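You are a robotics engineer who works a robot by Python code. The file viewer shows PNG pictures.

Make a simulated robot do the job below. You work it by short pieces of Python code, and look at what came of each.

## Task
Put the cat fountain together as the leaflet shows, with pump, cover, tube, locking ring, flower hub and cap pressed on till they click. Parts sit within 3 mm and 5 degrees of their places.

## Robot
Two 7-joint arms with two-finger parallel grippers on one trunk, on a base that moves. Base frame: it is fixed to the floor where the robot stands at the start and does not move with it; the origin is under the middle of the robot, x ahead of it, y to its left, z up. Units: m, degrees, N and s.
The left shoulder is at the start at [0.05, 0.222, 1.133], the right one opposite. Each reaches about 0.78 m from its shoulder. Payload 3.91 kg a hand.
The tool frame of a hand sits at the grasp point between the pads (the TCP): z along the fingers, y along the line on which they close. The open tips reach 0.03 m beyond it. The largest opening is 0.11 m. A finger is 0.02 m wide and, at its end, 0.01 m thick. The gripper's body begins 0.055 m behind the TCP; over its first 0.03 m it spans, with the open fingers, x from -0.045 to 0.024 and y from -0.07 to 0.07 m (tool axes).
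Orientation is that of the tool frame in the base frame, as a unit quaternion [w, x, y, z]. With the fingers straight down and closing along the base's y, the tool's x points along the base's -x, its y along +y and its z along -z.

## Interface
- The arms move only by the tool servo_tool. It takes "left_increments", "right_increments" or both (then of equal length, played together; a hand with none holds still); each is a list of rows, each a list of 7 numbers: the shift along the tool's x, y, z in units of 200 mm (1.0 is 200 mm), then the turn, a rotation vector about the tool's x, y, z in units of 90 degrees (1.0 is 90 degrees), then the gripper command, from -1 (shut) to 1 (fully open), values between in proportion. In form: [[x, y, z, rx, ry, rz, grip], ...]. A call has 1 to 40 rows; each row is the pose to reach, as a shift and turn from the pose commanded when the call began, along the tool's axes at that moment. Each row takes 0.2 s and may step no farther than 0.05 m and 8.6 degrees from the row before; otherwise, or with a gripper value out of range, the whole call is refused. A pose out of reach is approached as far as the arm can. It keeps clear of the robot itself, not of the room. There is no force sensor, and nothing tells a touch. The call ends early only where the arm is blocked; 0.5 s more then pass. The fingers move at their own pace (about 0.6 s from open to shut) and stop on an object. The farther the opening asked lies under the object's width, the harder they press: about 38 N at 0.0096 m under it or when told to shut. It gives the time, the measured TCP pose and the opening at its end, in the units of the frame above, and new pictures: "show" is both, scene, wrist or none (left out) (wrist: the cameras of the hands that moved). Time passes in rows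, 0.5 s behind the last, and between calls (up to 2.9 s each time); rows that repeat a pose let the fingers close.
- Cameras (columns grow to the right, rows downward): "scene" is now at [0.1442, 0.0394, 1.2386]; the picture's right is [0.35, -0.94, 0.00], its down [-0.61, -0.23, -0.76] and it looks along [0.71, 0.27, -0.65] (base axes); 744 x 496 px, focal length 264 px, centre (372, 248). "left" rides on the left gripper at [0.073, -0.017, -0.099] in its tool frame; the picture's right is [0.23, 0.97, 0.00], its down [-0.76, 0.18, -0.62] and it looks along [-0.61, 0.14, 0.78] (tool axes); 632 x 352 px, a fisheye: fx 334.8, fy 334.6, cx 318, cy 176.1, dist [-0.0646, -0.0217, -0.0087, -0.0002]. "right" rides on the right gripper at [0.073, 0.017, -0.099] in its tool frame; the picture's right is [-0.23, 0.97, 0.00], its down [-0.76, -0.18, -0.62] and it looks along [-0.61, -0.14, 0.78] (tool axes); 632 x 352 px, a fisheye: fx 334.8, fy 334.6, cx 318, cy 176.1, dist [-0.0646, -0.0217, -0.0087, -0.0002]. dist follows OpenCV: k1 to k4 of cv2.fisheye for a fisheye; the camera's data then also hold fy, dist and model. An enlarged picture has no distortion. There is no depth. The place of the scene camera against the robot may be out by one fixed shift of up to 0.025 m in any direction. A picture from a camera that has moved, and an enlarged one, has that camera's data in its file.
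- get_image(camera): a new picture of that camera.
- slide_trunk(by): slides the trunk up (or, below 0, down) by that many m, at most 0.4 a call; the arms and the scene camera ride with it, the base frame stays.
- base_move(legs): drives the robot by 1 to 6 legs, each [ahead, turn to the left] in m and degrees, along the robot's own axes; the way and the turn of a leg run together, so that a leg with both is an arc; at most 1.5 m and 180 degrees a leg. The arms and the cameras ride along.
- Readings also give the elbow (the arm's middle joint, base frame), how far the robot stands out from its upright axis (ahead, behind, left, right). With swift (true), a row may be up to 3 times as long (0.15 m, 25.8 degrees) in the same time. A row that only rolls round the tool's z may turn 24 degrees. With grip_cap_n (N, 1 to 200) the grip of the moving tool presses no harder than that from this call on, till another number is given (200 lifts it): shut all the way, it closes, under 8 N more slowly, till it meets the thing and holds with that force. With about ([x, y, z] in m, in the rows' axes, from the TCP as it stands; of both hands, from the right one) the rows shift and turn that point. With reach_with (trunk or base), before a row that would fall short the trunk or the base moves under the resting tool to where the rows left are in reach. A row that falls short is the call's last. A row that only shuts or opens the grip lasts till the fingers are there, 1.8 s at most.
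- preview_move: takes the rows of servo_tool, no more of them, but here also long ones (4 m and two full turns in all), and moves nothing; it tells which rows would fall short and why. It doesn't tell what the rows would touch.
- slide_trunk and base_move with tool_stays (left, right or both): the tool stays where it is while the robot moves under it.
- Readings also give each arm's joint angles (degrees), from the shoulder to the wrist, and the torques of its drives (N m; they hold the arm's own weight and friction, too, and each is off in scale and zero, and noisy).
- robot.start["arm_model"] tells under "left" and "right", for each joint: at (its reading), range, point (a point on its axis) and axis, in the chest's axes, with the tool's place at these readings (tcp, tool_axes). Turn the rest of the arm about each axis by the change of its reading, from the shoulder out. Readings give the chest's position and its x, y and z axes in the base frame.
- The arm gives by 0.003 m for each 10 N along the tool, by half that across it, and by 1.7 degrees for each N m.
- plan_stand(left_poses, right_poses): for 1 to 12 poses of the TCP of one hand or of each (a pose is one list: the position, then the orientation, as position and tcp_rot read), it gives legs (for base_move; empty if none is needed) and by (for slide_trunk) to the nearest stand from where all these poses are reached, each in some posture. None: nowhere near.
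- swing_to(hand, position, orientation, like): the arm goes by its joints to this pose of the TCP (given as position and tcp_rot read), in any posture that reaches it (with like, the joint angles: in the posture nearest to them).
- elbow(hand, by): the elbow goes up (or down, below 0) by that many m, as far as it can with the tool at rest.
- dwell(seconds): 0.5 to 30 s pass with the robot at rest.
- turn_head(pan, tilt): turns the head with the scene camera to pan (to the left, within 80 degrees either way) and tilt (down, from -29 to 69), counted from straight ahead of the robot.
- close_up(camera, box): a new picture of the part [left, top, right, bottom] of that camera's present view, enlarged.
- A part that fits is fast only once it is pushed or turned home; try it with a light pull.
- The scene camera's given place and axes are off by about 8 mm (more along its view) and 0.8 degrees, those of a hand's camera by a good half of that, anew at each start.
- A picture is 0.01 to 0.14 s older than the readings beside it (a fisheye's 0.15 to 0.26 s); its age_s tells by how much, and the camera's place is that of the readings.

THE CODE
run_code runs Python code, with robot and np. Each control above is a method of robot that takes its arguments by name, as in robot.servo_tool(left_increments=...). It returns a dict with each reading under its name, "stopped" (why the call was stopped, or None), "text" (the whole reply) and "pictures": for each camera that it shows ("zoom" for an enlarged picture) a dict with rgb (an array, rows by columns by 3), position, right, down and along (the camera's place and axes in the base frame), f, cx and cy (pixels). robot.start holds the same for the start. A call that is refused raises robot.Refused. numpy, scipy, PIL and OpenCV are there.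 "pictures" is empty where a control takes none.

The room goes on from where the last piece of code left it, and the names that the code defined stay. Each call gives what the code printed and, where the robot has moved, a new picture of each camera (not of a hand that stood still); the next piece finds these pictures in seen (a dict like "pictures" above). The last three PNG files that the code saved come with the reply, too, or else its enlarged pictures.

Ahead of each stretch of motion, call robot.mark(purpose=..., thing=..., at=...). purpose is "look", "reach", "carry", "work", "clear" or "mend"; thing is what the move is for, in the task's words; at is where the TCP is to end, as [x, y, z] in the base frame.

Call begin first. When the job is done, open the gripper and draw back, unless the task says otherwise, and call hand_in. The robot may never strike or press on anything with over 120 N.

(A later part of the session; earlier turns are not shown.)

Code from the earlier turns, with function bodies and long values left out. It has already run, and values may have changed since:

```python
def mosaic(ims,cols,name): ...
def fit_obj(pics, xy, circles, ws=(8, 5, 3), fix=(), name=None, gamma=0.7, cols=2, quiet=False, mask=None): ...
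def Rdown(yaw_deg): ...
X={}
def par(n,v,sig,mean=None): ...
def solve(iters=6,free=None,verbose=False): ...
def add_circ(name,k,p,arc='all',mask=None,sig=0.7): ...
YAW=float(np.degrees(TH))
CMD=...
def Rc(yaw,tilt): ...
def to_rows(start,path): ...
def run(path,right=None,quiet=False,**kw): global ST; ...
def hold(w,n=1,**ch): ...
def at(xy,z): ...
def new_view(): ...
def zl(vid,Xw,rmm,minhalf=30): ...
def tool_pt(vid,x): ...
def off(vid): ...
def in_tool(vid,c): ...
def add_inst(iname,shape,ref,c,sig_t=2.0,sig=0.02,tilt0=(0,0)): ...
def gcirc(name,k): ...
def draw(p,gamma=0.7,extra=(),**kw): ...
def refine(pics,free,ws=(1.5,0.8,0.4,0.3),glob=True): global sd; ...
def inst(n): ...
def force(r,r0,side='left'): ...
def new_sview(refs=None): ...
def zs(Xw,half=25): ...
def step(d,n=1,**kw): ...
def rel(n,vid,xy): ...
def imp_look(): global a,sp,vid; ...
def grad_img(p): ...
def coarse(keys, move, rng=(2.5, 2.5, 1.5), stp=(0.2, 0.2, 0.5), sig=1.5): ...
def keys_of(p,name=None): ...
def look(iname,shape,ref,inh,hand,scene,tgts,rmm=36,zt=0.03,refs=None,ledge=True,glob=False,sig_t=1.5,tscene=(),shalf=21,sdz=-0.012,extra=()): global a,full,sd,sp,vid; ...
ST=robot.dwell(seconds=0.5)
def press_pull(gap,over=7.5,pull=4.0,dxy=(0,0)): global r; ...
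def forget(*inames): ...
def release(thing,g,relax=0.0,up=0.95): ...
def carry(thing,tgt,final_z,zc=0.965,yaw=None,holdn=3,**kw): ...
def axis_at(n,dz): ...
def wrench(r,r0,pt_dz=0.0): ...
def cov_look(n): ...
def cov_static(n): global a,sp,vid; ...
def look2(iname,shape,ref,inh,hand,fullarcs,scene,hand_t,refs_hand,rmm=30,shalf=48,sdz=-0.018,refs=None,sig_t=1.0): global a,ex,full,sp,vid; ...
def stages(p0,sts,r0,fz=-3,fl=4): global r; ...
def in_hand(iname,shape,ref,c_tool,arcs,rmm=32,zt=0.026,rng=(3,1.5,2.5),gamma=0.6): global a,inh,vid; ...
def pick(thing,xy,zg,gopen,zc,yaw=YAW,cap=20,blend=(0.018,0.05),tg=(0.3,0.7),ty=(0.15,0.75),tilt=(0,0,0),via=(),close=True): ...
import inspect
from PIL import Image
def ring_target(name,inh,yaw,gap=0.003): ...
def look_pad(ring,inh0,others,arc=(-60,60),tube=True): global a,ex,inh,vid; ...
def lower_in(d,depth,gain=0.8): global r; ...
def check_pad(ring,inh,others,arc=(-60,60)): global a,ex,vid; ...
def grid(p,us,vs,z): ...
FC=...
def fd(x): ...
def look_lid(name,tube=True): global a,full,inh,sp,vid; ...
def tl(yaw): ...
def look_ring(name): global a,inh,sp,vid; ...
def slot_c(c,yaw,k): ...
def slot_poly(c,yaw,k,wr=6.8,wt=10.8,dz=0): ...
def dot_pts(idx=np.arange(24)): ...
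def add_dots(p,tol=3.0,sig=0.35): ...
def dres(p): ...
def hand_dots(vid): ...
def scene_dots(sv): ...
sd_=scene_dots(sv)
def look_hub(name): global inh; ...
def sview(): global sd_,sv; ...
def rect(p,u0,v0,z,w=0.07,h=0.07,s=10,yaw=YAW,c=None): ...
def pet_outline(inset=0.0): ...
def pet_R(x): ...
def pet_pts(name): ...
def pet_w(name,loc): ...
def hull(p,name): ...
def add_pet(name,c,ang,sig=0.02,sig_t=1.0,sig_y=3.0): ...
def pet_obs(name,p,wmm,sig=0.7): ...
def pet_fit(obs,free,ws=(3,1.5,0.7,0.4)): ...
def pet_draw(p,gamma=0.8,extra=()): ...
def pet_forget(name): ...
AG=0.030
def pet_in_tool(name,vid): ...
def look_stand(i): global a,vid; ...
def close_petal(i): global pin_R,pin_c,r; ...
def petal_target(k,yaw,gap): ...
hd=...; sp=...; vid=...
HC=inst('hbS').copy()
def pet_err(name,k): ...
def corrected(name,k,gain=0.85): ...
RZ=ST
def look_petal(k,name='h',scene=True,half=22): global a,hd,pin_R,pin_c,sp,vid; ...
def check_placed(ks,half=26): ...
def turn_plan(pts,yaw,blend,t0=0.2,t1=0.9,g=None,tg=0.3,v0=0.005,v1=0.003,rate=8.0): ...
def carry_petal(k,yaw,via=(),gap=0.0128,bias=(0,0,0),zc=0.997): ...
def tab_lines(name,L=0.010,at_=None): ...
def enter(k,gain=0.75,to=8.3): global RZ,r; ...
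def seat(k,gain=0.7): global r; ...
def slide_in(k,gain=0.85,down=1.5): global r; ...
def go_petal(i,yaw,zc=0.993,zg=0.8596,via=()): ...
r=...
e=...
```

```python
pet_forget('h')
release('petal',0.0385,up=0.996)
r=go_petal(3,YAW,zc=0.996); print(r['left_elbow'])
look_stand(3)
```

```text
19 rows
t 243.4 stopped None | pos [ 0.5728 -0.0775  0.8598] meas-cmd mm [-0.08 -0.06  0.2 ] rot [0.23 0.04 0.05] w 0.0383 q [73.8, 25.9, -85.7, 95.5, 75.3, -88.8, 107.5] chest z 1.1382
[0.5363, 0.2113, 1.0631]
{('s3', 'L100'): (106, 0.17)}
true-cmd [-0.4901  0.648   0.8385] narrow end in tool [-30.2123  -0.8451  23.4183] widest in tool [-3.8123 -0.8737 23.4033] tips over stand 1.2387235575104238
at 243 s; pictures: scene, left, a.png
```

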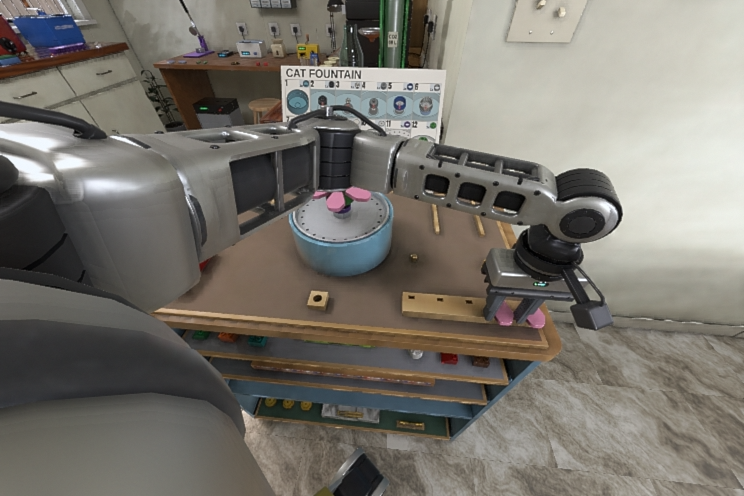

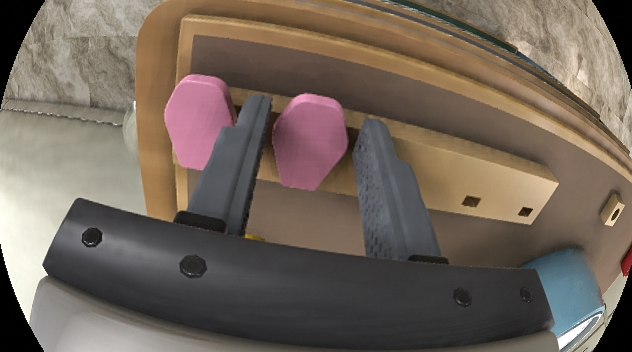

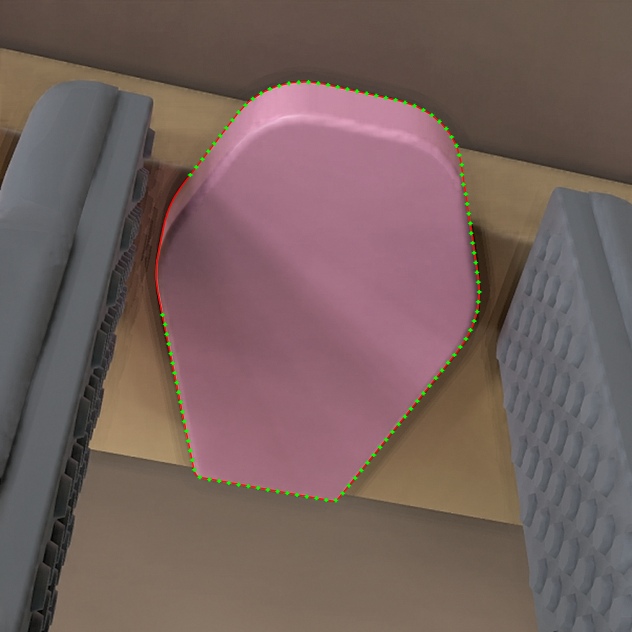

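```python
def close_petal(i,gain=0.55):
    global r,pin_c,pin_R
    n='s%d'%i; c=in_tool(vid,pet_w(n,[0.0264,0,0])); w=dict(CMD['left']); R=Rdown(w['yaw'])
    rows=[]
    if abs(c[1])>0.0006: w['p']=w['p']+R[:,1]*c[1]*gain; rows=[dict(w)]
    r=run(rows+[dict(w,g=0.0)],grip_cap_n=25)
    pin_c,pin_R=pet_in_tool(n,vid); pin_c[1]-=c[1]
    return 0.029<r['left_width']<0.034
t_=petal_target(3,YAW-144,0.0125)
pv=robot.preview_move(left_increments=to_rows(CMD['left'],[dict(CMD['left'],p=at(CMD['left']['p'],1.005)),dict(CMD['left'],p=at((t_+CMD['left']['p'])/2,1.005),yaw=YAW-72),dict(CMD['left'],p=at(t_,1.005),yaw=YAW-144),dict(CMD['left'],p=t_-[0,0,0.013],yaw=YAW-144)])); print(pv['text'][:400])
if 'every row is in reach' in pv['text'] and close_petal(3):
    pet_forget('h'); r=carry_petal(3,YAW-144,zc=1.005,gap=0.0125,bias=[0.0005,0.0,0]); e=look_petal(3)
```

```text
every row is in reach
t 244.1 stopped None | pos [ 0.5732 -0.0779  0.8599] meas-cmd mm [ 0.15 -0.01  0.3 ] rot [0.23 0.04 0.05] w 0.0314 q [73.8, 25.8, -85.7, 95.4, 75.3, -88.8, 107.4] chest z 1.1382
29 rows
t 250.6 stopped None | pos [0.6483 0.2929 0.9861] meas-cmd mm [-2.36  0.58  1.28] rot [ 0.02 -0.51  0.12] w 0.0314 q [82.1, 80.3, -73.9, 97.5, 89.5, -97.8, -88.6] chest z 1.1384
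{('h', 'L101'): (102, 0.15)}
tab-slot mm [-2.03 -0.46 13.39] radial -1.49 tang 1.46 yaw err 0.58 tilt [-0.39 -0.09]
{('h', 'L101'): (102, 0.2), ('h', 'S101'): (53, 0.14)}
[(9, np.float64(0.12)), (9, np.float64(0.06)), (15, np.float64(0.27))] true-cmd [-2.7195 -0.1585  1.1898]
tab-slot mm [-2.04 -0.09 13.69] radial -1.18 tang 1.66 yaw err 0.60 tilt [ 0.05 -0.19]
at 251 s; pictures: scene, left, a.png
```

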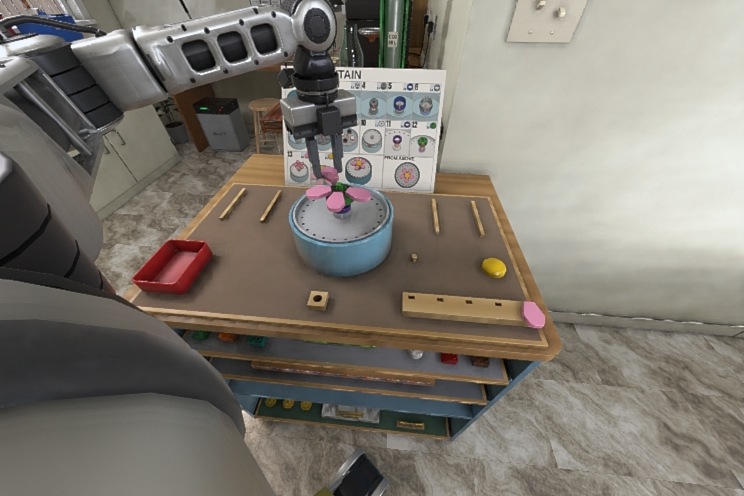

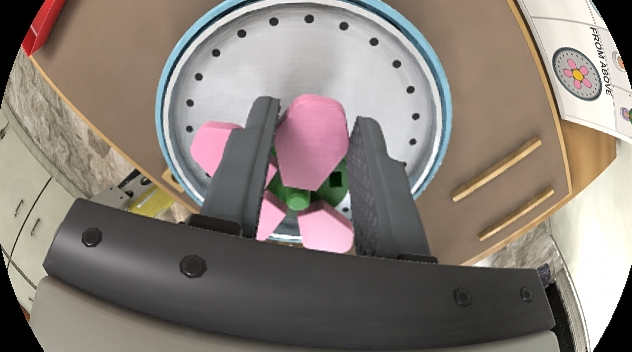

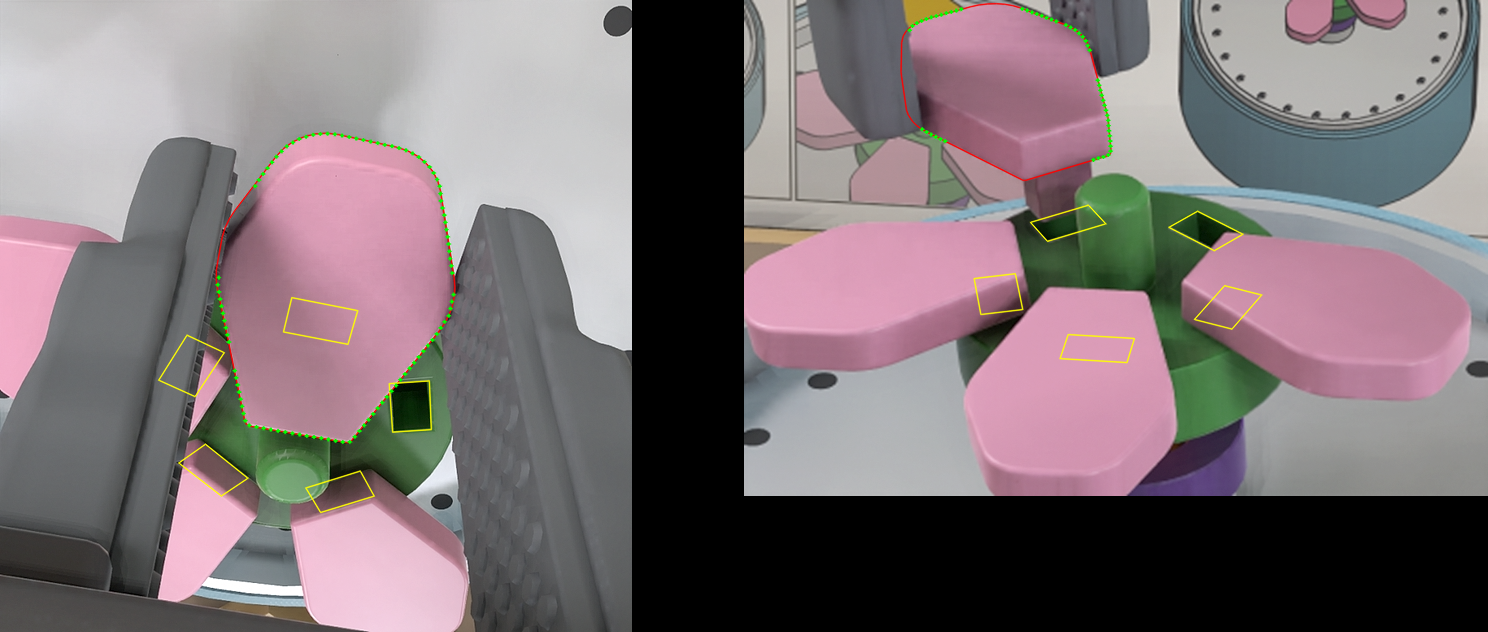

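```python
e=enter(3,gain=0.65,to=9.6)
```

```text
tab-slot mm [-2.04 -0.09 13.69] radial -1.18 tang 1.66 yaw err 0.60 tilt [ 0.05 -0.19]
t 251.7 stopped None | pos [0.6516 0.2921 0.9806] meas-cmd mm [-0.6  -0.15 -0.13] rot [-0.25 -0.26 -0.2 ] w 0.0314 q [81.6, 79.9, -74.1, 96.8, 89.4, -97.4, -89.8] chest z 1.1384
[-0.4  0.6 -0.3]
{('h', 'L102'): (105, 0.16)}
tab-slot mm [-0.44 -0.55  9.32] radial -0.70 tang 0.07 yaw err -0.24 tilt [-0.52  0.23]
{('h', 'L102'): (104, 0.26), ('h', 'S102'): (67, 0.16)}
[(9, np.float64(0.09)), (9, np.float64(0.1)), (15, np.float64(0.27))] true-cmd [-2.2354 -0.2859  0.998 ]
tab-slot mm [-0.47 -0.22  9.51] radial -0.43 tang 0.27 yaw err -0.23 tilt [-0.03  0.07]
at 252 s; pictures: scene, left, a.png
```

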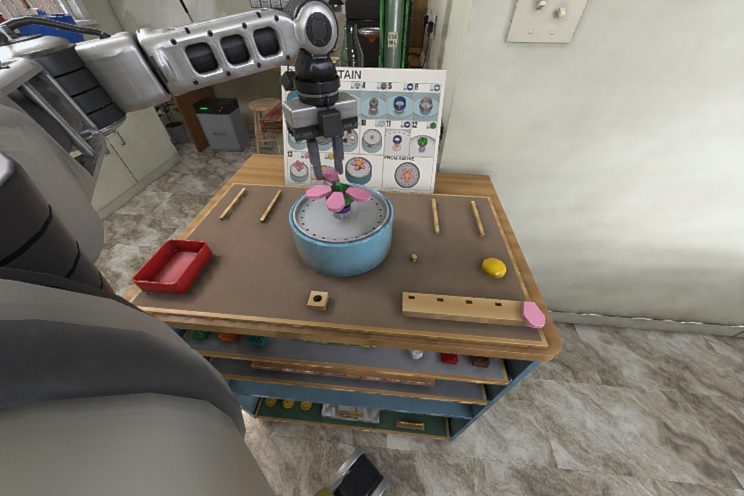

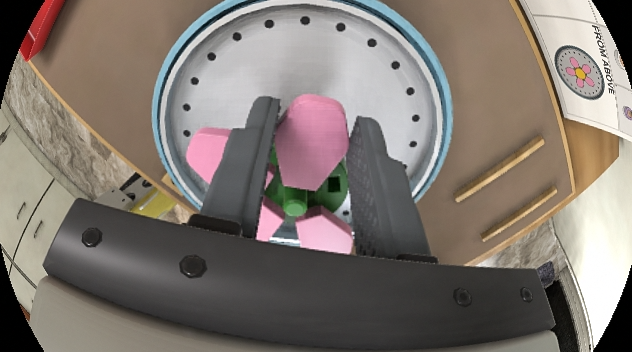

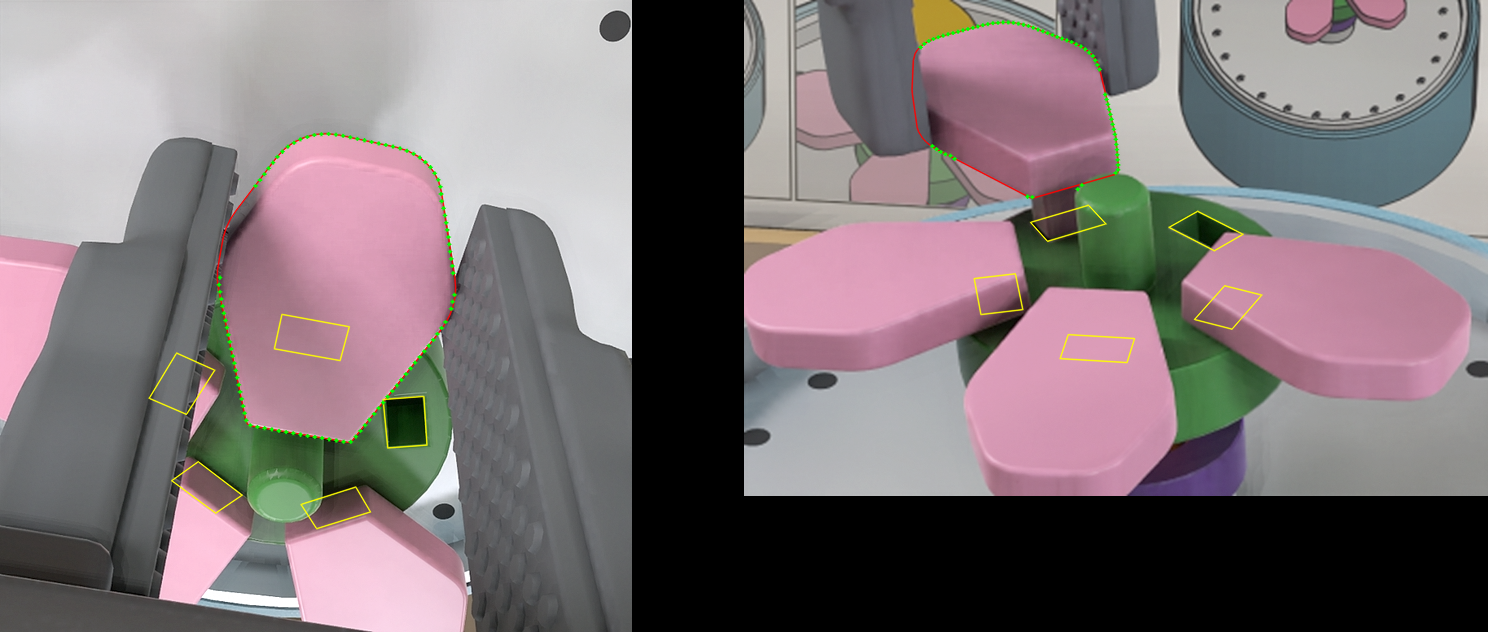

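```python
def insert(k,gain=0.6):
    global r
    w,gap=corrected('h',k,gain=gain); r0=ST
    r=run([dict(w,p=w['p']-[0,0,d/1000]) for d in (0.3,1.3,2.5)]); f=force(r,RZ); print(f)
    if f[2]>-2.5 and r0['left_position'][2]-r['left_position'][2]>0.0008:
        r=run([dict(w,p=w['p']-[0,0,d/1000]) for d in (5,7.5,gap+0.2,gap+0.2,gap+0.2)]); print(force(r,RZ))
    else: r=run(hold(CMD['left'],1))
    return look_petal(k)
e=insert(3)
```

```text
tab-slot mm [-0.47 -0.22  9.51] radial -0.43 tang 0.27 yaw err -0.23 tilt [-0.03  0.07]
t 252.6 stopped None | pos [0.65   0.2923 0.9766] meas-cmd mm [-2.48 -0.08 -1.63] rot [-0.25 -0.26 -0.2 ] w 0.0314 q [81.1, 79.9, -74.3, 96.7, 89.2, -96.7, -89.9] chest z 1.1384
[-0.   0.5 -0.7]
t 253.7 stopped None | pos [0.6532 0.2922 0.9724] meas-cmd mm [ 0.72 -0.18  1.38] rot [-0.25 -0.26  0.05] w 0.0314 q [80.4, 79.8, -74.6, 96.6, 89.0, -95.8, -90.0] chest z 1.1385
[ 0.6  0.1 -2.3]
{('h', 'L103'): (105, 0.12)}
tab-slot mm [ 0.49 -0.29 -0.49] radial 0.02 tang -0.57 yaw err -0.24 tilt [-0.74  0.23]
{('h', 'L103'): (104, 0.23), ('h', 'S103'): (48, 0.26)}
[(7, np.float64(0.09)), (9, np.float64(0.07)), (15, np.float64(0.28))] true-cmd [-1.488  -0.188   0.8478]
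tab-slot mm [ 0.52  0.   -0.18] radial 0.28 tang -0.43 yaw err -0.17 tilt [-0.23  0.57]
at 254 s; pictures: scene, left, a.png
```

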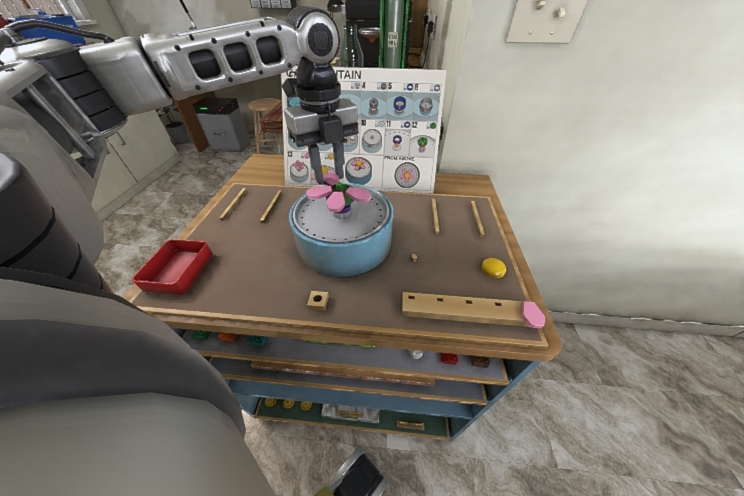

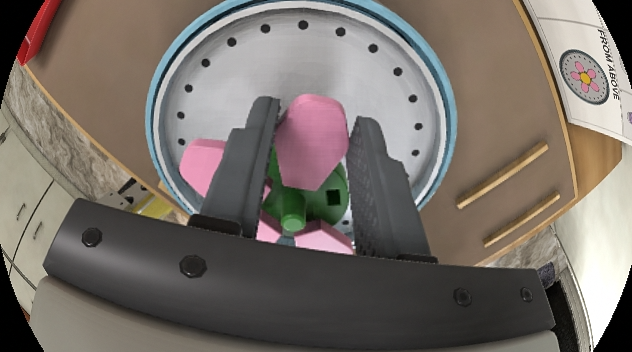

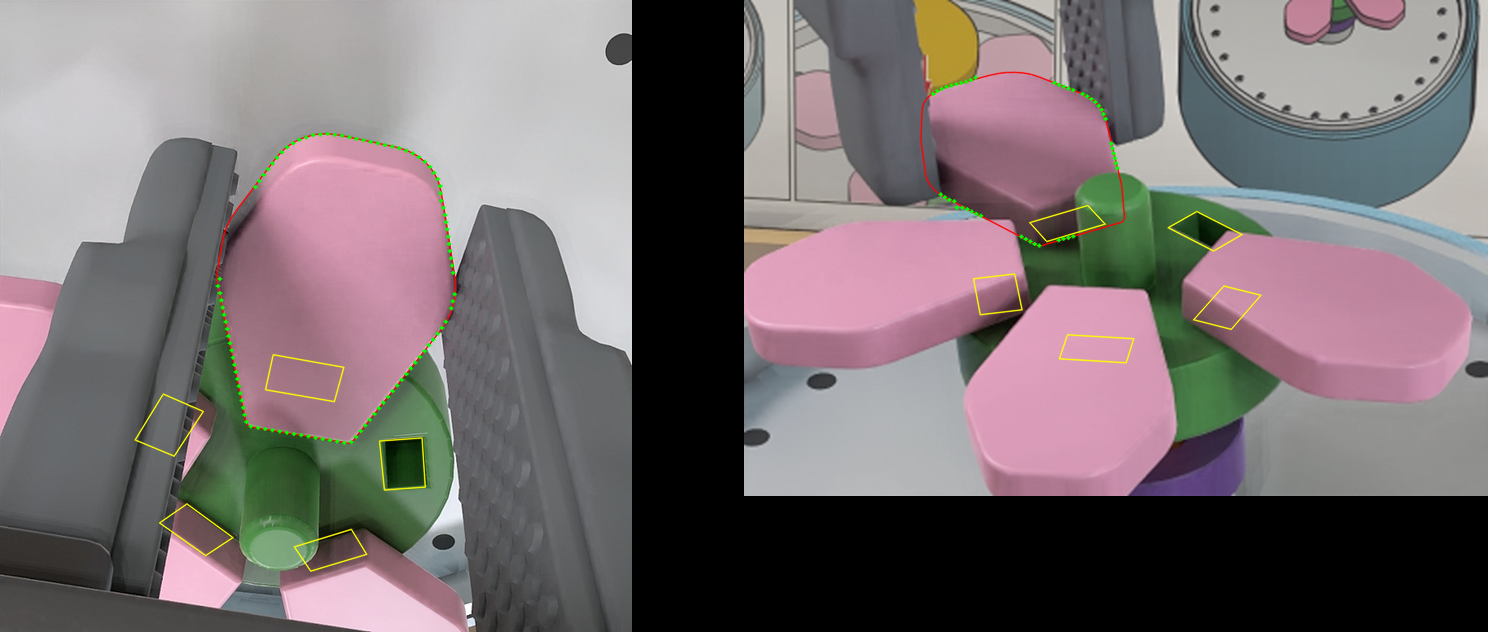

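```python
g=pet_w('s4',[AG,0,0])
pv=robot.preview_move(left_increments=to_rows(CMD['left'],[dict(CMD['left'],p=at(CMD['left']['p'],0.996)),dict(CMD['left'],p=at(g,0.99),yaw=YAW-180),dict(CMD['left'],p=at(g,0.8596),yaw=YAW-180)])); print(pv['text'][:400])
if 'every row is in reach' in pv['text']:
    pet_forget('h')
    release('petal',0.0385,up=0.996)
    r=go_petal(4,YAW-180,zc=0.997); print(r['left_elbow'])
    look_stand(4)
```

```text
every row is in reach
18 rows
t 258.6 stopped None | pos [ 0.5909 -0.1242  0.8575] meas-cmd mm [ 0.2 -1.1 -2.1] rot [-0.43 -0.2  -0.06] w 0.0383 q [76.2, 17.0, -87.7, 83.5, 76.9, -86.4, -75.1] chest z 1.1379
[0.5366, 0.1618, 1.0698]
{('s4', 'L104'): (118, 0.2)}
true-cmd [-1.6506 -0.9784 -0.3698] narrow end in tool [31.8835 -0.5559 22.1761] widest in tool [ 5.4835 -0.5051 22.1602] tips over stand 0.03124803725185199
at 259 s; pictures: scene, left, a.png
```

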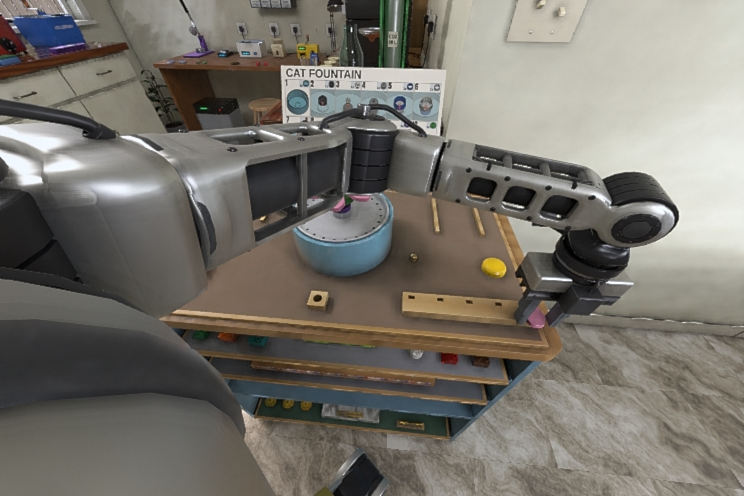

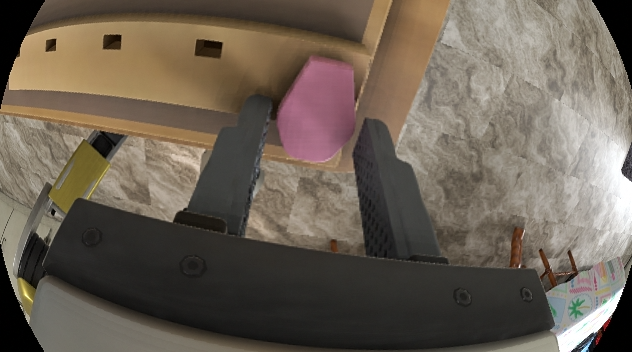

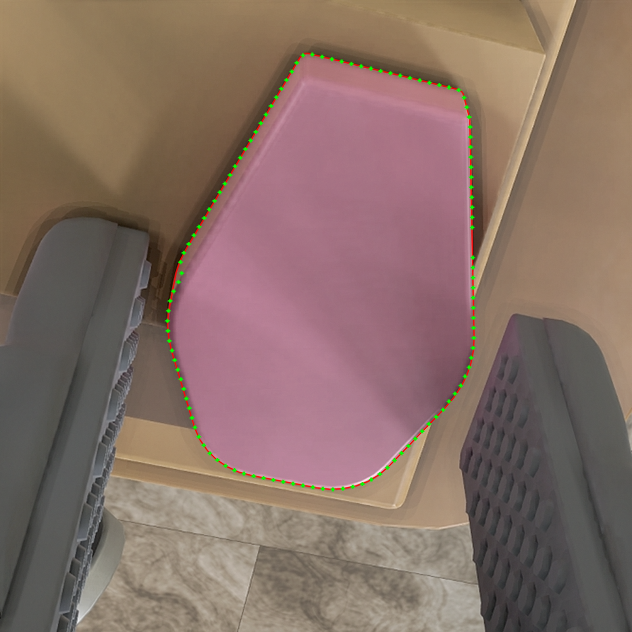

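```python
w=dict(CMD['left']); R=Rdown(w['yaw']); w['p']=w['p']+R@np.array([0.0010,-0.0002,-0.001])
r=run([dict(w),dict(w,g=0.0),dict(w,g=0.0)],grip_cap_n=25)
vid=new_view(); a=zl(vid,pet_w('s4',[0.023,0,0]),30); pet_fit([('s4',a)],['v_'+vid],ws=(3,1.5,0.7,0.4)); pin_c,pin_R=pet_in_tool('s4',vid); print(pin_c*1000)
if 0.029<r['left_width']<0.034:
    r=carry_petal(2,YAW-36,zc=1.005,gap=0.0125,bias=[0.0008,0.0003,0]); e=look_petal(2)
```

```text
t 259.5 stopped None | pos [ 0.5912 -0.1229  0.8592] meas-cmd mm [-0.36 -0.35 -1.4 ] rot [-0.43 -0.2  -0.06] w 0.0314 q [77.7, 17.3, -89.1, 83.9, 78.4, -85.6, -74.9] chest z 1.1361
{('s4', 'L105'): (108, 0.38)}
[30.9761 -0.0962 23.2859]
29 rows
t 266.0 stopped None | pos [0.6701 0.2438 0.9845] meas-cmd mm [-0.9   0.77 -0.19] rot [ 0.31 -0.27  0.37] w 0.0314 q [84.9, 71.2, -76.4, 94.4, 88.6, -98.9, 25.3] chest z 1.1368
{('h', 'L106'): (110, 0.25)}
tab-slot mm [-0.34  0.15 11.67] radial -0.37 tang 0.06 yaw err -0.12 tilt [-1.28 -0.9 ]
{('h', 'L106'): (112, 0.26), ('h', 'S106'): (58, 0.14)}
[(1, np.float64(0.27)), (2, np.float64(0.13)), (15, np.float64(0.29))] true-cmd [-1.3011 -0.1745  0.0073]
tab-slot mm [-0.33  0.05 11.99] radial -0.33 tang -0.03 yaw err -0.06 tilt [-0.01 -0.87]
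at 266 s; pictures: scene, left, a.png
```

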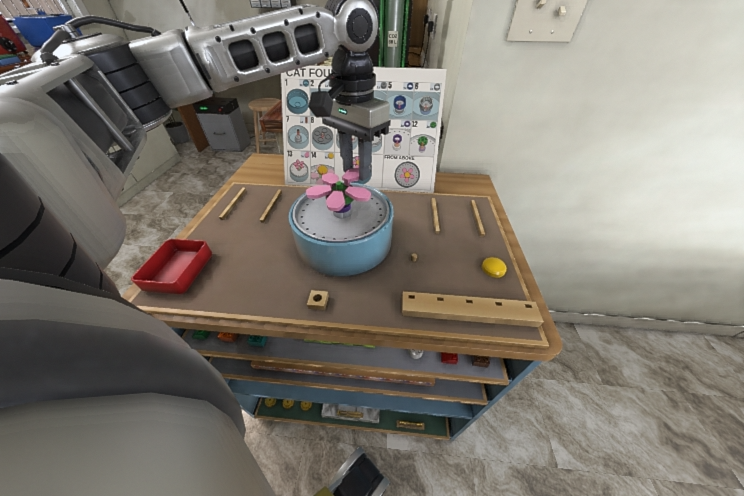

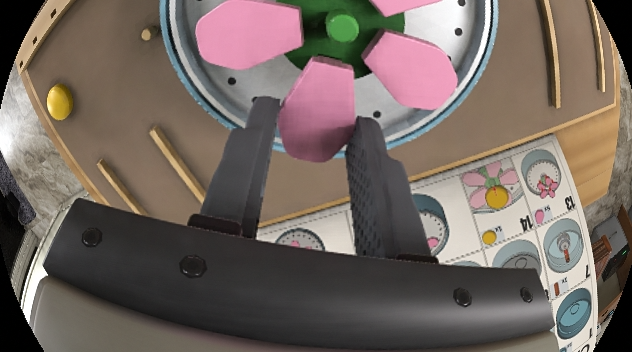

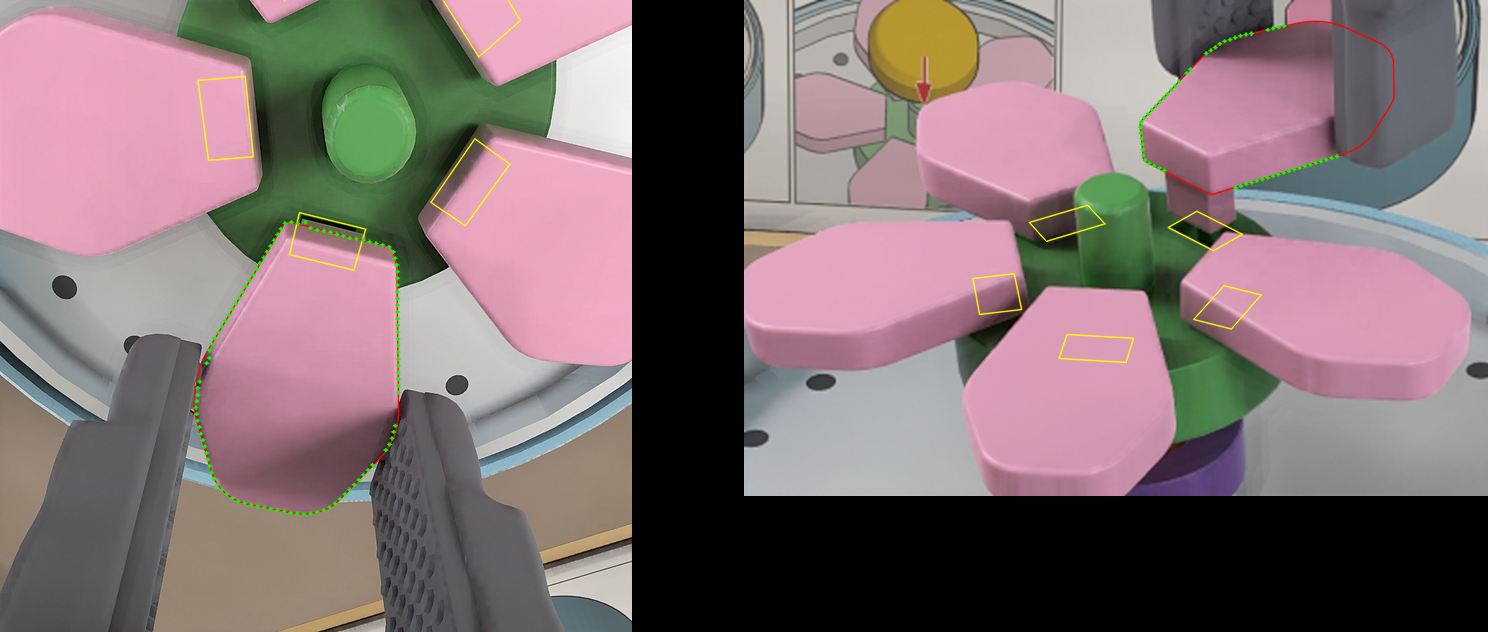

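```python
e=enter(2,gain=0.3,to=7.9)
if e[0][2]<8.6: e=seat(2,gain=0.3)
```

```text
tab-slot mm [-0.33  0.05 11.99] radial -0.33 tang -0.03 yaw err -0.06 tilt [-0.01 -0.87]
t 267.2 stopped None | pos [0.6717 0.2421 0.9798] meas-cmd mm [ 0.6  -0.91 -0.79] rot [ 0.31 -0.27  0.37] w 0.0314 q [84.3, 71.2, -76.6, 94.3, 88.3, -98.3, 25.2] chest z 1.1368
[-0.4  0.2  1. ]
{('h', 'L107'): (102, 0.25)}
tab-slot mm [0.7  0.31 6.57] radial 0.59 tang 0.48 yaw err -0.19 tilt [-1.26 -1.17]
{('h', 'L107'): (102, 0.22), ('h', 'S107'): (68, 0.16)}
[(1, np.float64(0.67)), (1, np.float64(0.08)), (15, np.float64(0.29))] true-cmd [-0.4109  0.0062 -0.7541]
tab-slot mm [0.62 0.22 7.25] radial 0.54 tang 0.37 yaw err -0.08 tilt [ 0.02 -0.71]
tab-slot mm [0.62 0.22 7.25] radial 0.54 tang 0.37 yaw err -0.08 tilt [ 0.02 -0.71]
t 268.4 stopped None | pos [0.6697 0.2438 0.9729] meas-cmd mm [-1.21  0.85 -0.25] rot [ 0.2  -0.26  0.37] w 0.0314 q [83.4, 71.6, -76.8, 94.6, 88.1, -97.1, 25.1] chest z 1.1368
[-1.8  2.1 -1.7]
code146:39: RuntimeWarning: invalid value encountered in divide
  E.append(P[i]+N[i]*(t[k-14:k+12]*g).sum()/g.sum())
code146:22: RuntimeWarning: Mean of empty slice.
  if ((H-H.mean(0))*n).sum()<0: n=-n
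numpy/_core/_methods.py:136: RuntimeWarning: invalid value encountered in divide
  ret = um.true_divide(
Traceback (most recent call last):
  File "code150", line 21, in look_petal
    pet_fit([(name,a)],['P_'+name],ws=(2,1,0.6,0.4)); pet_err(name,k)
    ~~~~~~~^^^^^^^^^^^^^^^^^^^^^^^^^^^^^^^^^^^^^^^^^
  File "code146", line 48, in pet_fit
    sd=solve(4,free=free)
  File "code19", line 52, in solve
    r=fn()
  File "code146", line 43, in fn
    H,d,L,n=hull(p,name); return (E@n.T-(H*n).sum(1)).max(1)/sg
                                 ~~~~~~~~~~~~~~~~~~~~~~~~^^^
ValueError: zero-size array to reduction operation maximum which has no identity
at 268 s; pictures: scene, left, a.png
```

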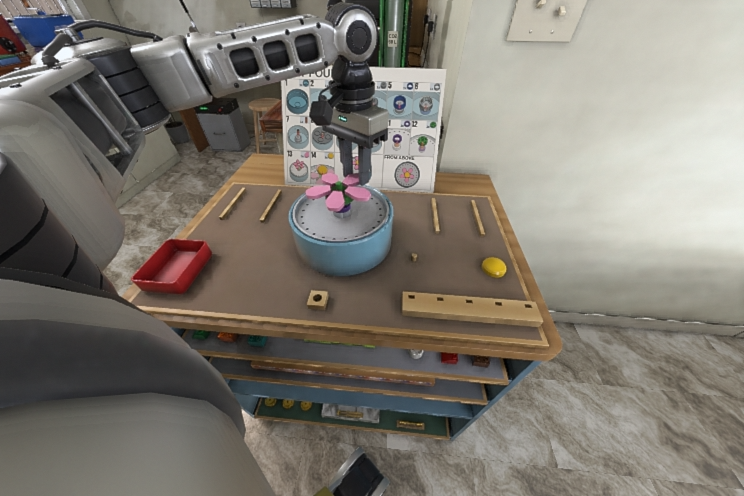

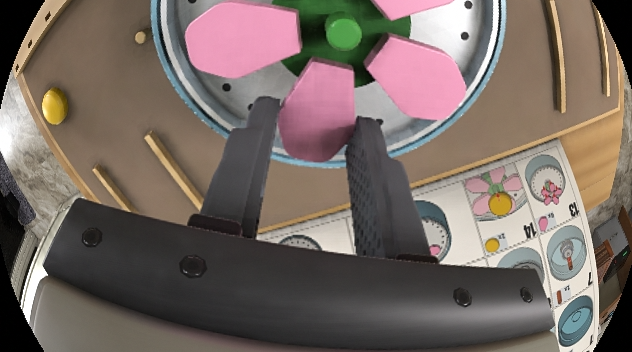

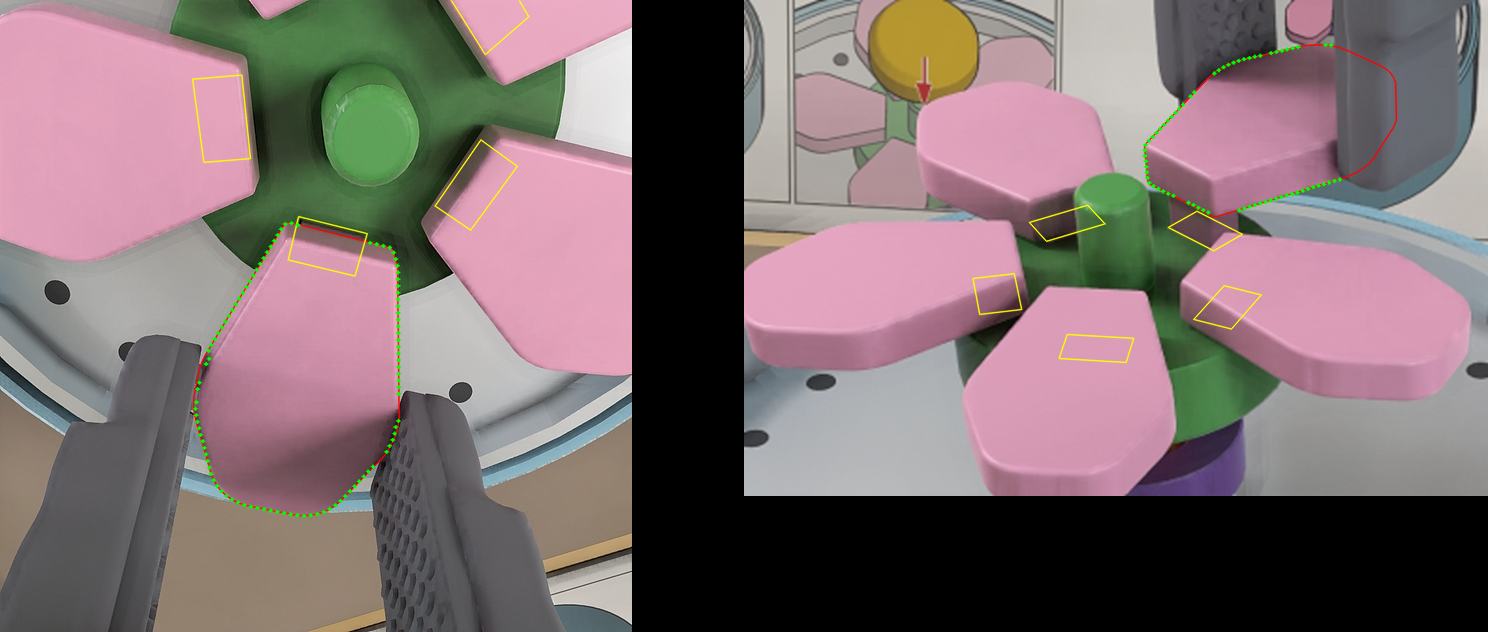

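```python
pet_forget('h'); print([k for k in X if not np.all(np.isfinite(X[k]))])
src=inspect.getsource(pet_obs).replace("        E.append(","        if g.sum()<=1e-6: continue\n        E.append(")
exec(src)
im=check_placed([0,1,2,3,4],half=26); Image.fromarray(im).resize((1488,992),Image.LANCZOS).save('a.png')
cs2=zs(at(FC['x'][:2],0.82),11)
FC2=fit_obj([cs2],FC['x'][:2],[[0.022,0.8208,(-70,70)],[0.022,0.8115,(-65,65)],[0.018,0.8255,(130,230)]],ws=(14,8,4,2),fix=('z1',),name='cap')
Image.fromarray(FC2['ims'][0]).save('b.png')
```

```text
[]
{('f0', 'S108'): (90, 0.2), ('f1', 'S108'): (108, 0.06), ('f2', 'S108'): (64, 0.16), ('f3', 'S108'): (58, 0.2), ('f4', 'S108'): (108, 0.11)}
tab-slot mm [ 0.14  0.82 -0.28] radial -0.42 tang -0.71 yaw err 0.41 tilt [ 2.3  -5.36]
 droop deg 5.83
tab-slot mm [0.36 0.1  0.03] radial -0.08 tang 0.37 yaw err 0.54 tilt [3.93 0.03]
 droop deg 3.93
tab-slot mm [-0.07  0.64  1.04] radial -0.23 tang 0.60 yaw err 0.10 tilt [-0.14 -0.74]
 droop deg -0.75
tab-slot mm [-0.54  0.52  0.87] radial 0.14 tang 0.73 yaw err 0.37 tilt [-3.99  2.48]
 droop deg 4.69
tab-slot mm [-0.64  0.93  0.27] radial 1.13 tang -0.09 yaw err 0.91 tilt [-4.43 -3.57]
 droop deg 5.69
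cap xy [ 0.6914 -0.0507] (r 21.96 z 820.0) (r 22.03 z 811.5) (r 19.21 z 824.5) med res 0.08
at 268 s; pictures: a.png, b.png
```

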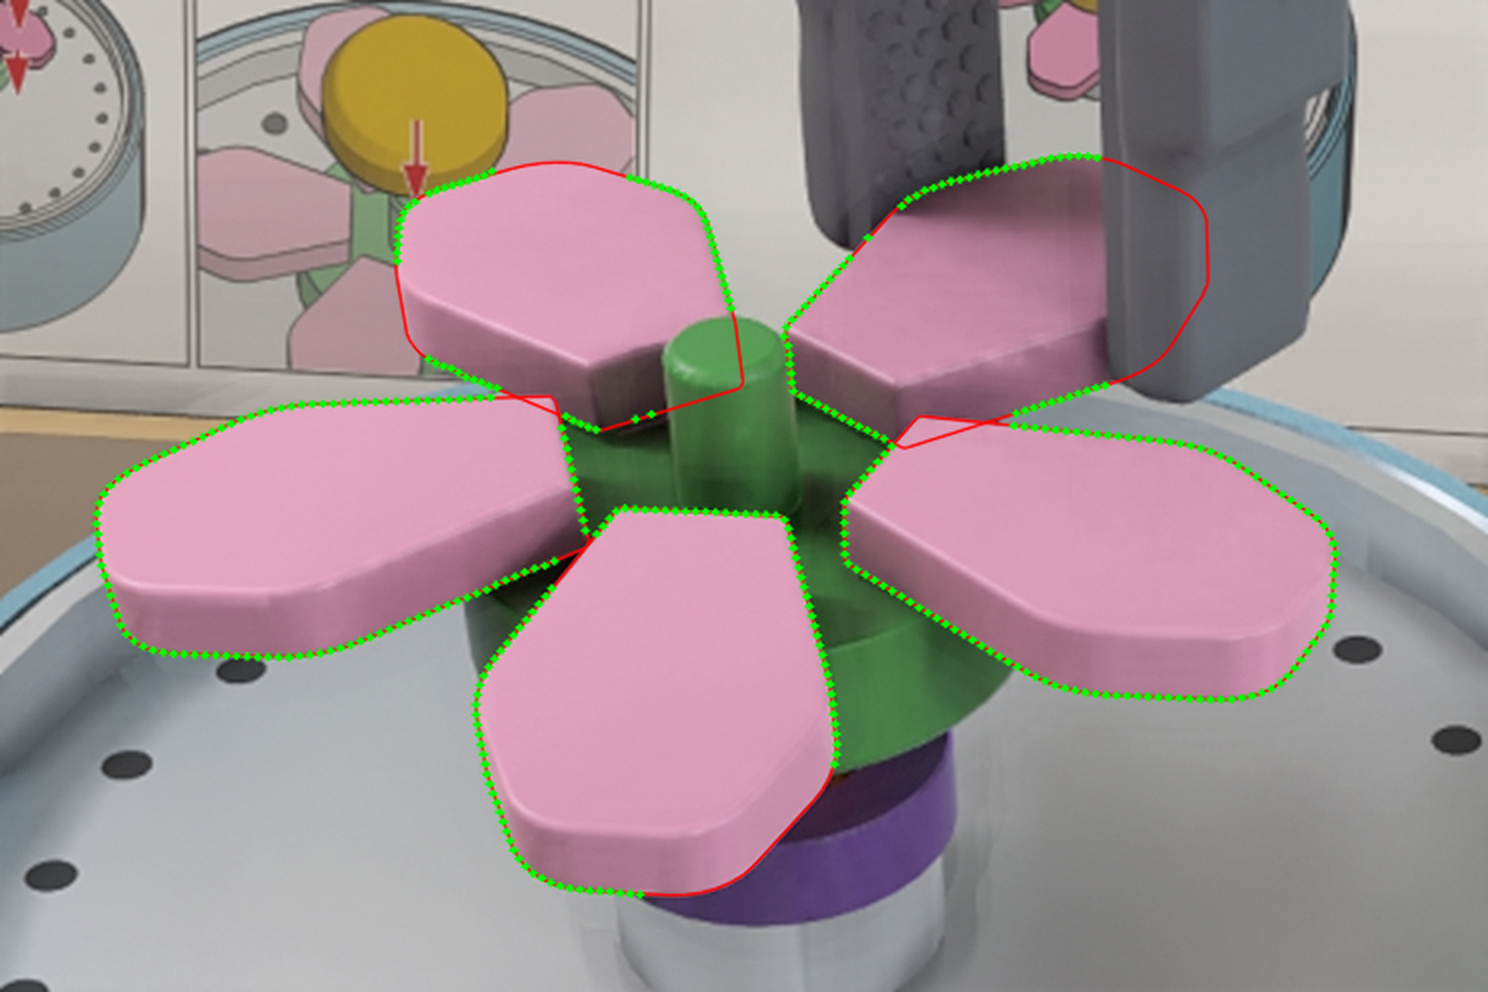

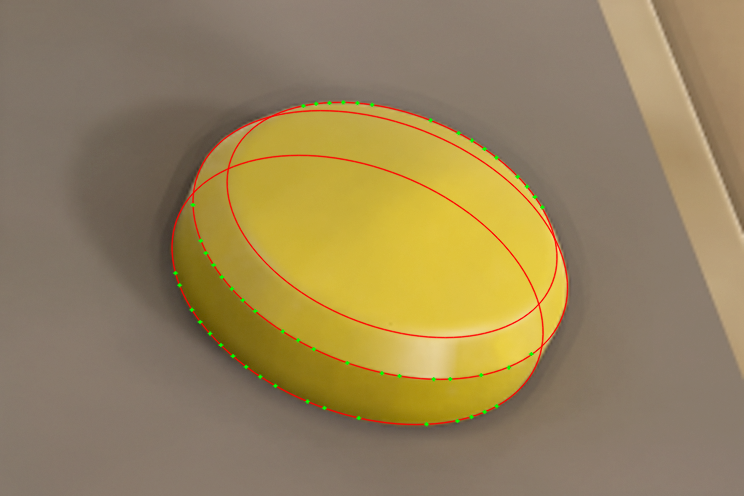

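```python
CP=at(FC2['x'][:2],0.820)
par('cap.sh',[0.02196,0.820],[0.0003,0.0001]); par('cap.bot',[0.022,0.8115],[0.0003,0.0006]); par('cap.top',[0.0192,0.8245],[0.001,0.001])
release('petal',0.0385,relax=0.7,up=0.994)
r=pick('cap',CP[:2],0.8427,0.060,0.994,yaw=YAW,blend=(0.01,0.08),tg=(0.3,0.7),ty=(0.2,0.8),tilt=tl(YAW),close=False,cap=200); print(r['left_elbow'])
vid=new_view(); a=zl(vid,CP,32); add_inst('cpG','cap','sh',CP,0.01,sig=[0.0007,0.0007,0.0003])
CPH=[('sh',(-75,75)),('bot',(-50,50))]
for k,ar in CPH: add_circ('cpG',k,a,ar)
print(coarse(keys_of(a),vid,rng=(3,3,2.5))); refine([a],['v_'+vid],ws=(0.8,0.5,0.3),glob=False)
add_circ('cpG','top',a,(140,220)); refine([a],['v_'+vid,'cap.top','cap.bot'],ws=(0.8,0.5,0.3),glob=False)
print(off(vid)*1000,in_tool(vid,CP)*1000,X['cap.top'],X['cap.bot'])
Image.fromarray(draw(a,1.0,extra=[gcirc('cpG','sh')])).save('a.png')
```

```text
t 273.4 stopped None | pos [ 0.6913 -0.0504  0.8432] meas-cmd mm [-0.13  0.33  0.5 ] rot [ 0.54  0.22 -0.06] w 0.0599 q [76.3, 22.5, -86.2, 66.9, 78.9, -84.3, 82.7] chest z 1.1353
[0.5395, 0.1883, 1.0709]
(array([-0.2,  0.2,  0.5]), 0.98)
{('cpG', 'sh', 'L109'): (31, 0.27), ('cpG', 'bot', 'L109'): (24, 0.21)}
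{('cpG', 'sh', 'L109'): (31, 0.28), ('cpG', 'bot', 'L109'): (21, 0.22), ('cpG', 'top', 'L109'): (20, 0.2)}
[-0.2949 -0.1203  1.1437] [-0.3219 -0.2367 23.8425] [0.0194 0.8243] [0.0219 0.8113]
at 273 s; pictures: scene, left, a.png
```

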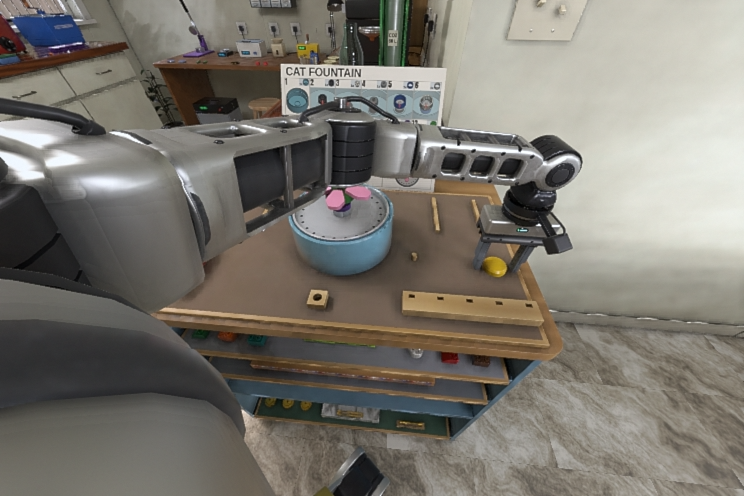

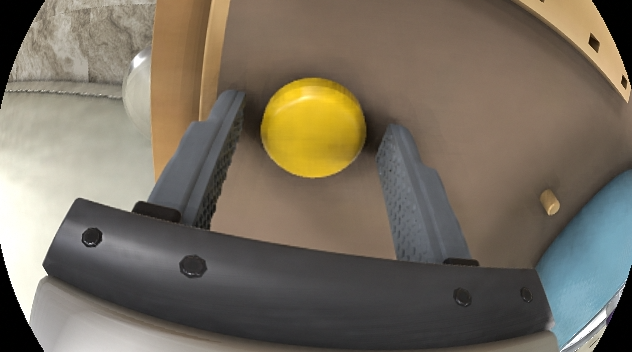

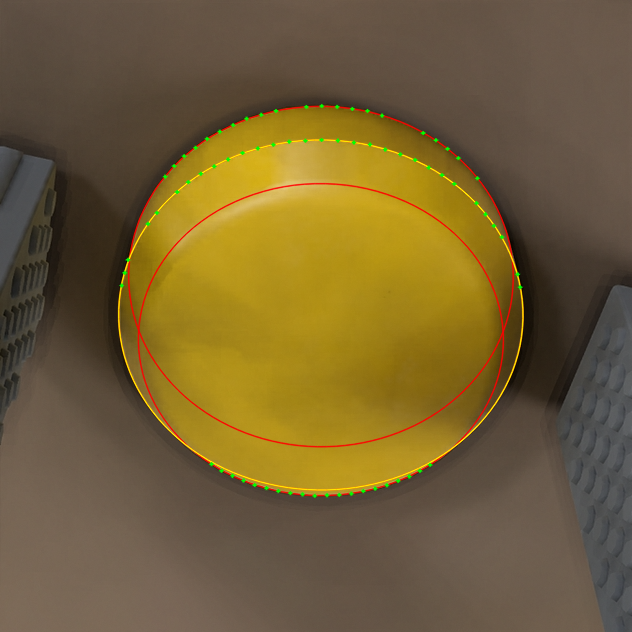

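```python
inh=in_tool(vid,CP); inh[1]=0
r=run(hold(CMD['left'],1,g=0.0),grip_cap_n=200)
def look_cap(name):
    global vid,hd,a,sp,inh
    vid=new_view(); hd=hand_dots(vid); solve(4,free=['v_'+vid])
    for p in hd: add_dots(p,sig=0.5)
    solve(3,free=['v_'+vid]); sview(); a=zl(vid,tool_pt(vid,inh),32); sp=zs(tool_pt(vid,inh)-[0,0,0.008],15)
    add_inst(name,'cap','sh',tool_pt(vid,inh),0.7)
    for k,ar in [('sh',(-65,65)),('bot',(-50,50)),('top',(140,220))]: add_circ(name,k,a,ar)
    print(coarse(keys_of(a,name),name,rng=(0.8,0.8,0.8),stp=(0.1,0.1,0.2),sig=0.5))
    refine([a],['i_'+name],ws=(0.5,0.3),glob=False); rel(name,vid,HC)
    for k,ar in [('sh',(-65,65)),('bot',(-65,65)),('top',(135,225))]: add_circ(name,k,sp,ar)
    refine([a,sp],['v_'+vid,'i_'+name],ws=(0.8,0.5,0.3),glob=False); rel(name,vid,HC); inh=in_tool(vid,inst(name))
    d=(inst(name)-HC)*1000; d[2]-=9+8; print([dres(p) for p in hd+[sd_]],'offset, bottom over flat petals',d)
    mosaic([draw(a,1.0),draw(sp,0.9)],2,'a.png'); return d
if 0.040<r['left_width']<0.045:
    R=Rc(YAW,tl(YAW)); tgt=at(HC,0.9579+0.0025+0.009)-R@inh+[0.0007,0.0002,0]; print(tgt)
    r=carry('cap',tgt,tgt[2]-0.0115,zc=1.005,yaw=YAW,blend=[0.08,0.011])
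    d=look_cap('cpA')
```

```text
t 274.4 stopped None | pos [ 0.6914 -0.0503  0.8432] meas-cmd mm [-0.03  0.43  0.5 ] rot [ 0.54  0.22 -0.06] w 0.0431 q [76.3, 22.5, -86.2, 66.9, 78.9, -84.3, 82.7] chest z 1.1353
[0.6265 0.2543 0.9932]
t 278.1 stopped None | pos [0.6248 0.2548 0.9939] meas-cmd mm [-1.72  0.46  0.66] rot [ 0.54  0.22 -0.06] w 0.0431 q [82.3, 79.0, -72.6, 105.3, 91.0, -100.4, 64.3] chest z 1.1377
(array([ 0.1, -0. , -0. ]), 0.98)
{('cpA', 'sh', 'L110'): (29, 0.3), ('cpA', 'bot', 'L110'): (24, 0.23), ('cpA', 'top', 'L110'): (19, 0.17)}
cpA [0.6242 0.2548 0.9695] tilt [-0.5683  0.3928] off target mm [-1.8983  0.3269] in tool [-0.2142 -0.1278 23.6381] true-cmd [-2.496   0.2319 -0.0575] true-read [-0.7793 -0.2296 -0.7157]
{('cpA', 'sh', 'L110'): (28, 0.55), ('cpA', 'bot', 'L110'): (25, 0.24), ('cpA', 'top', 'L110'): (16, 0.29), ('cpA', 'sh', 'S110'): (24, 0.29), ('cpA', 'bot', 'S110'): (6, 0.86), ('cpA', 'top', 'S110'): (7, 1.12)}
cpA [0.6242 0.2545 0.9698] tilt [-0.25    0.2975] off target mm [-1.8665  0.0412] in tool [-0.1753 -0.1643 23.5578] true-cmd [-2.4287 -0.057   0.1386] true-read [-0.7119 -0.5185 -0.5196]
[(4, np.float64(0.5)), (3, np.float64(0.23)), (15, np.float64(0.27))] offset, bottom over flat petals [-1.8665  0.0412 11.9224]
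at 278 s; pictures: scene, left, a.png
```

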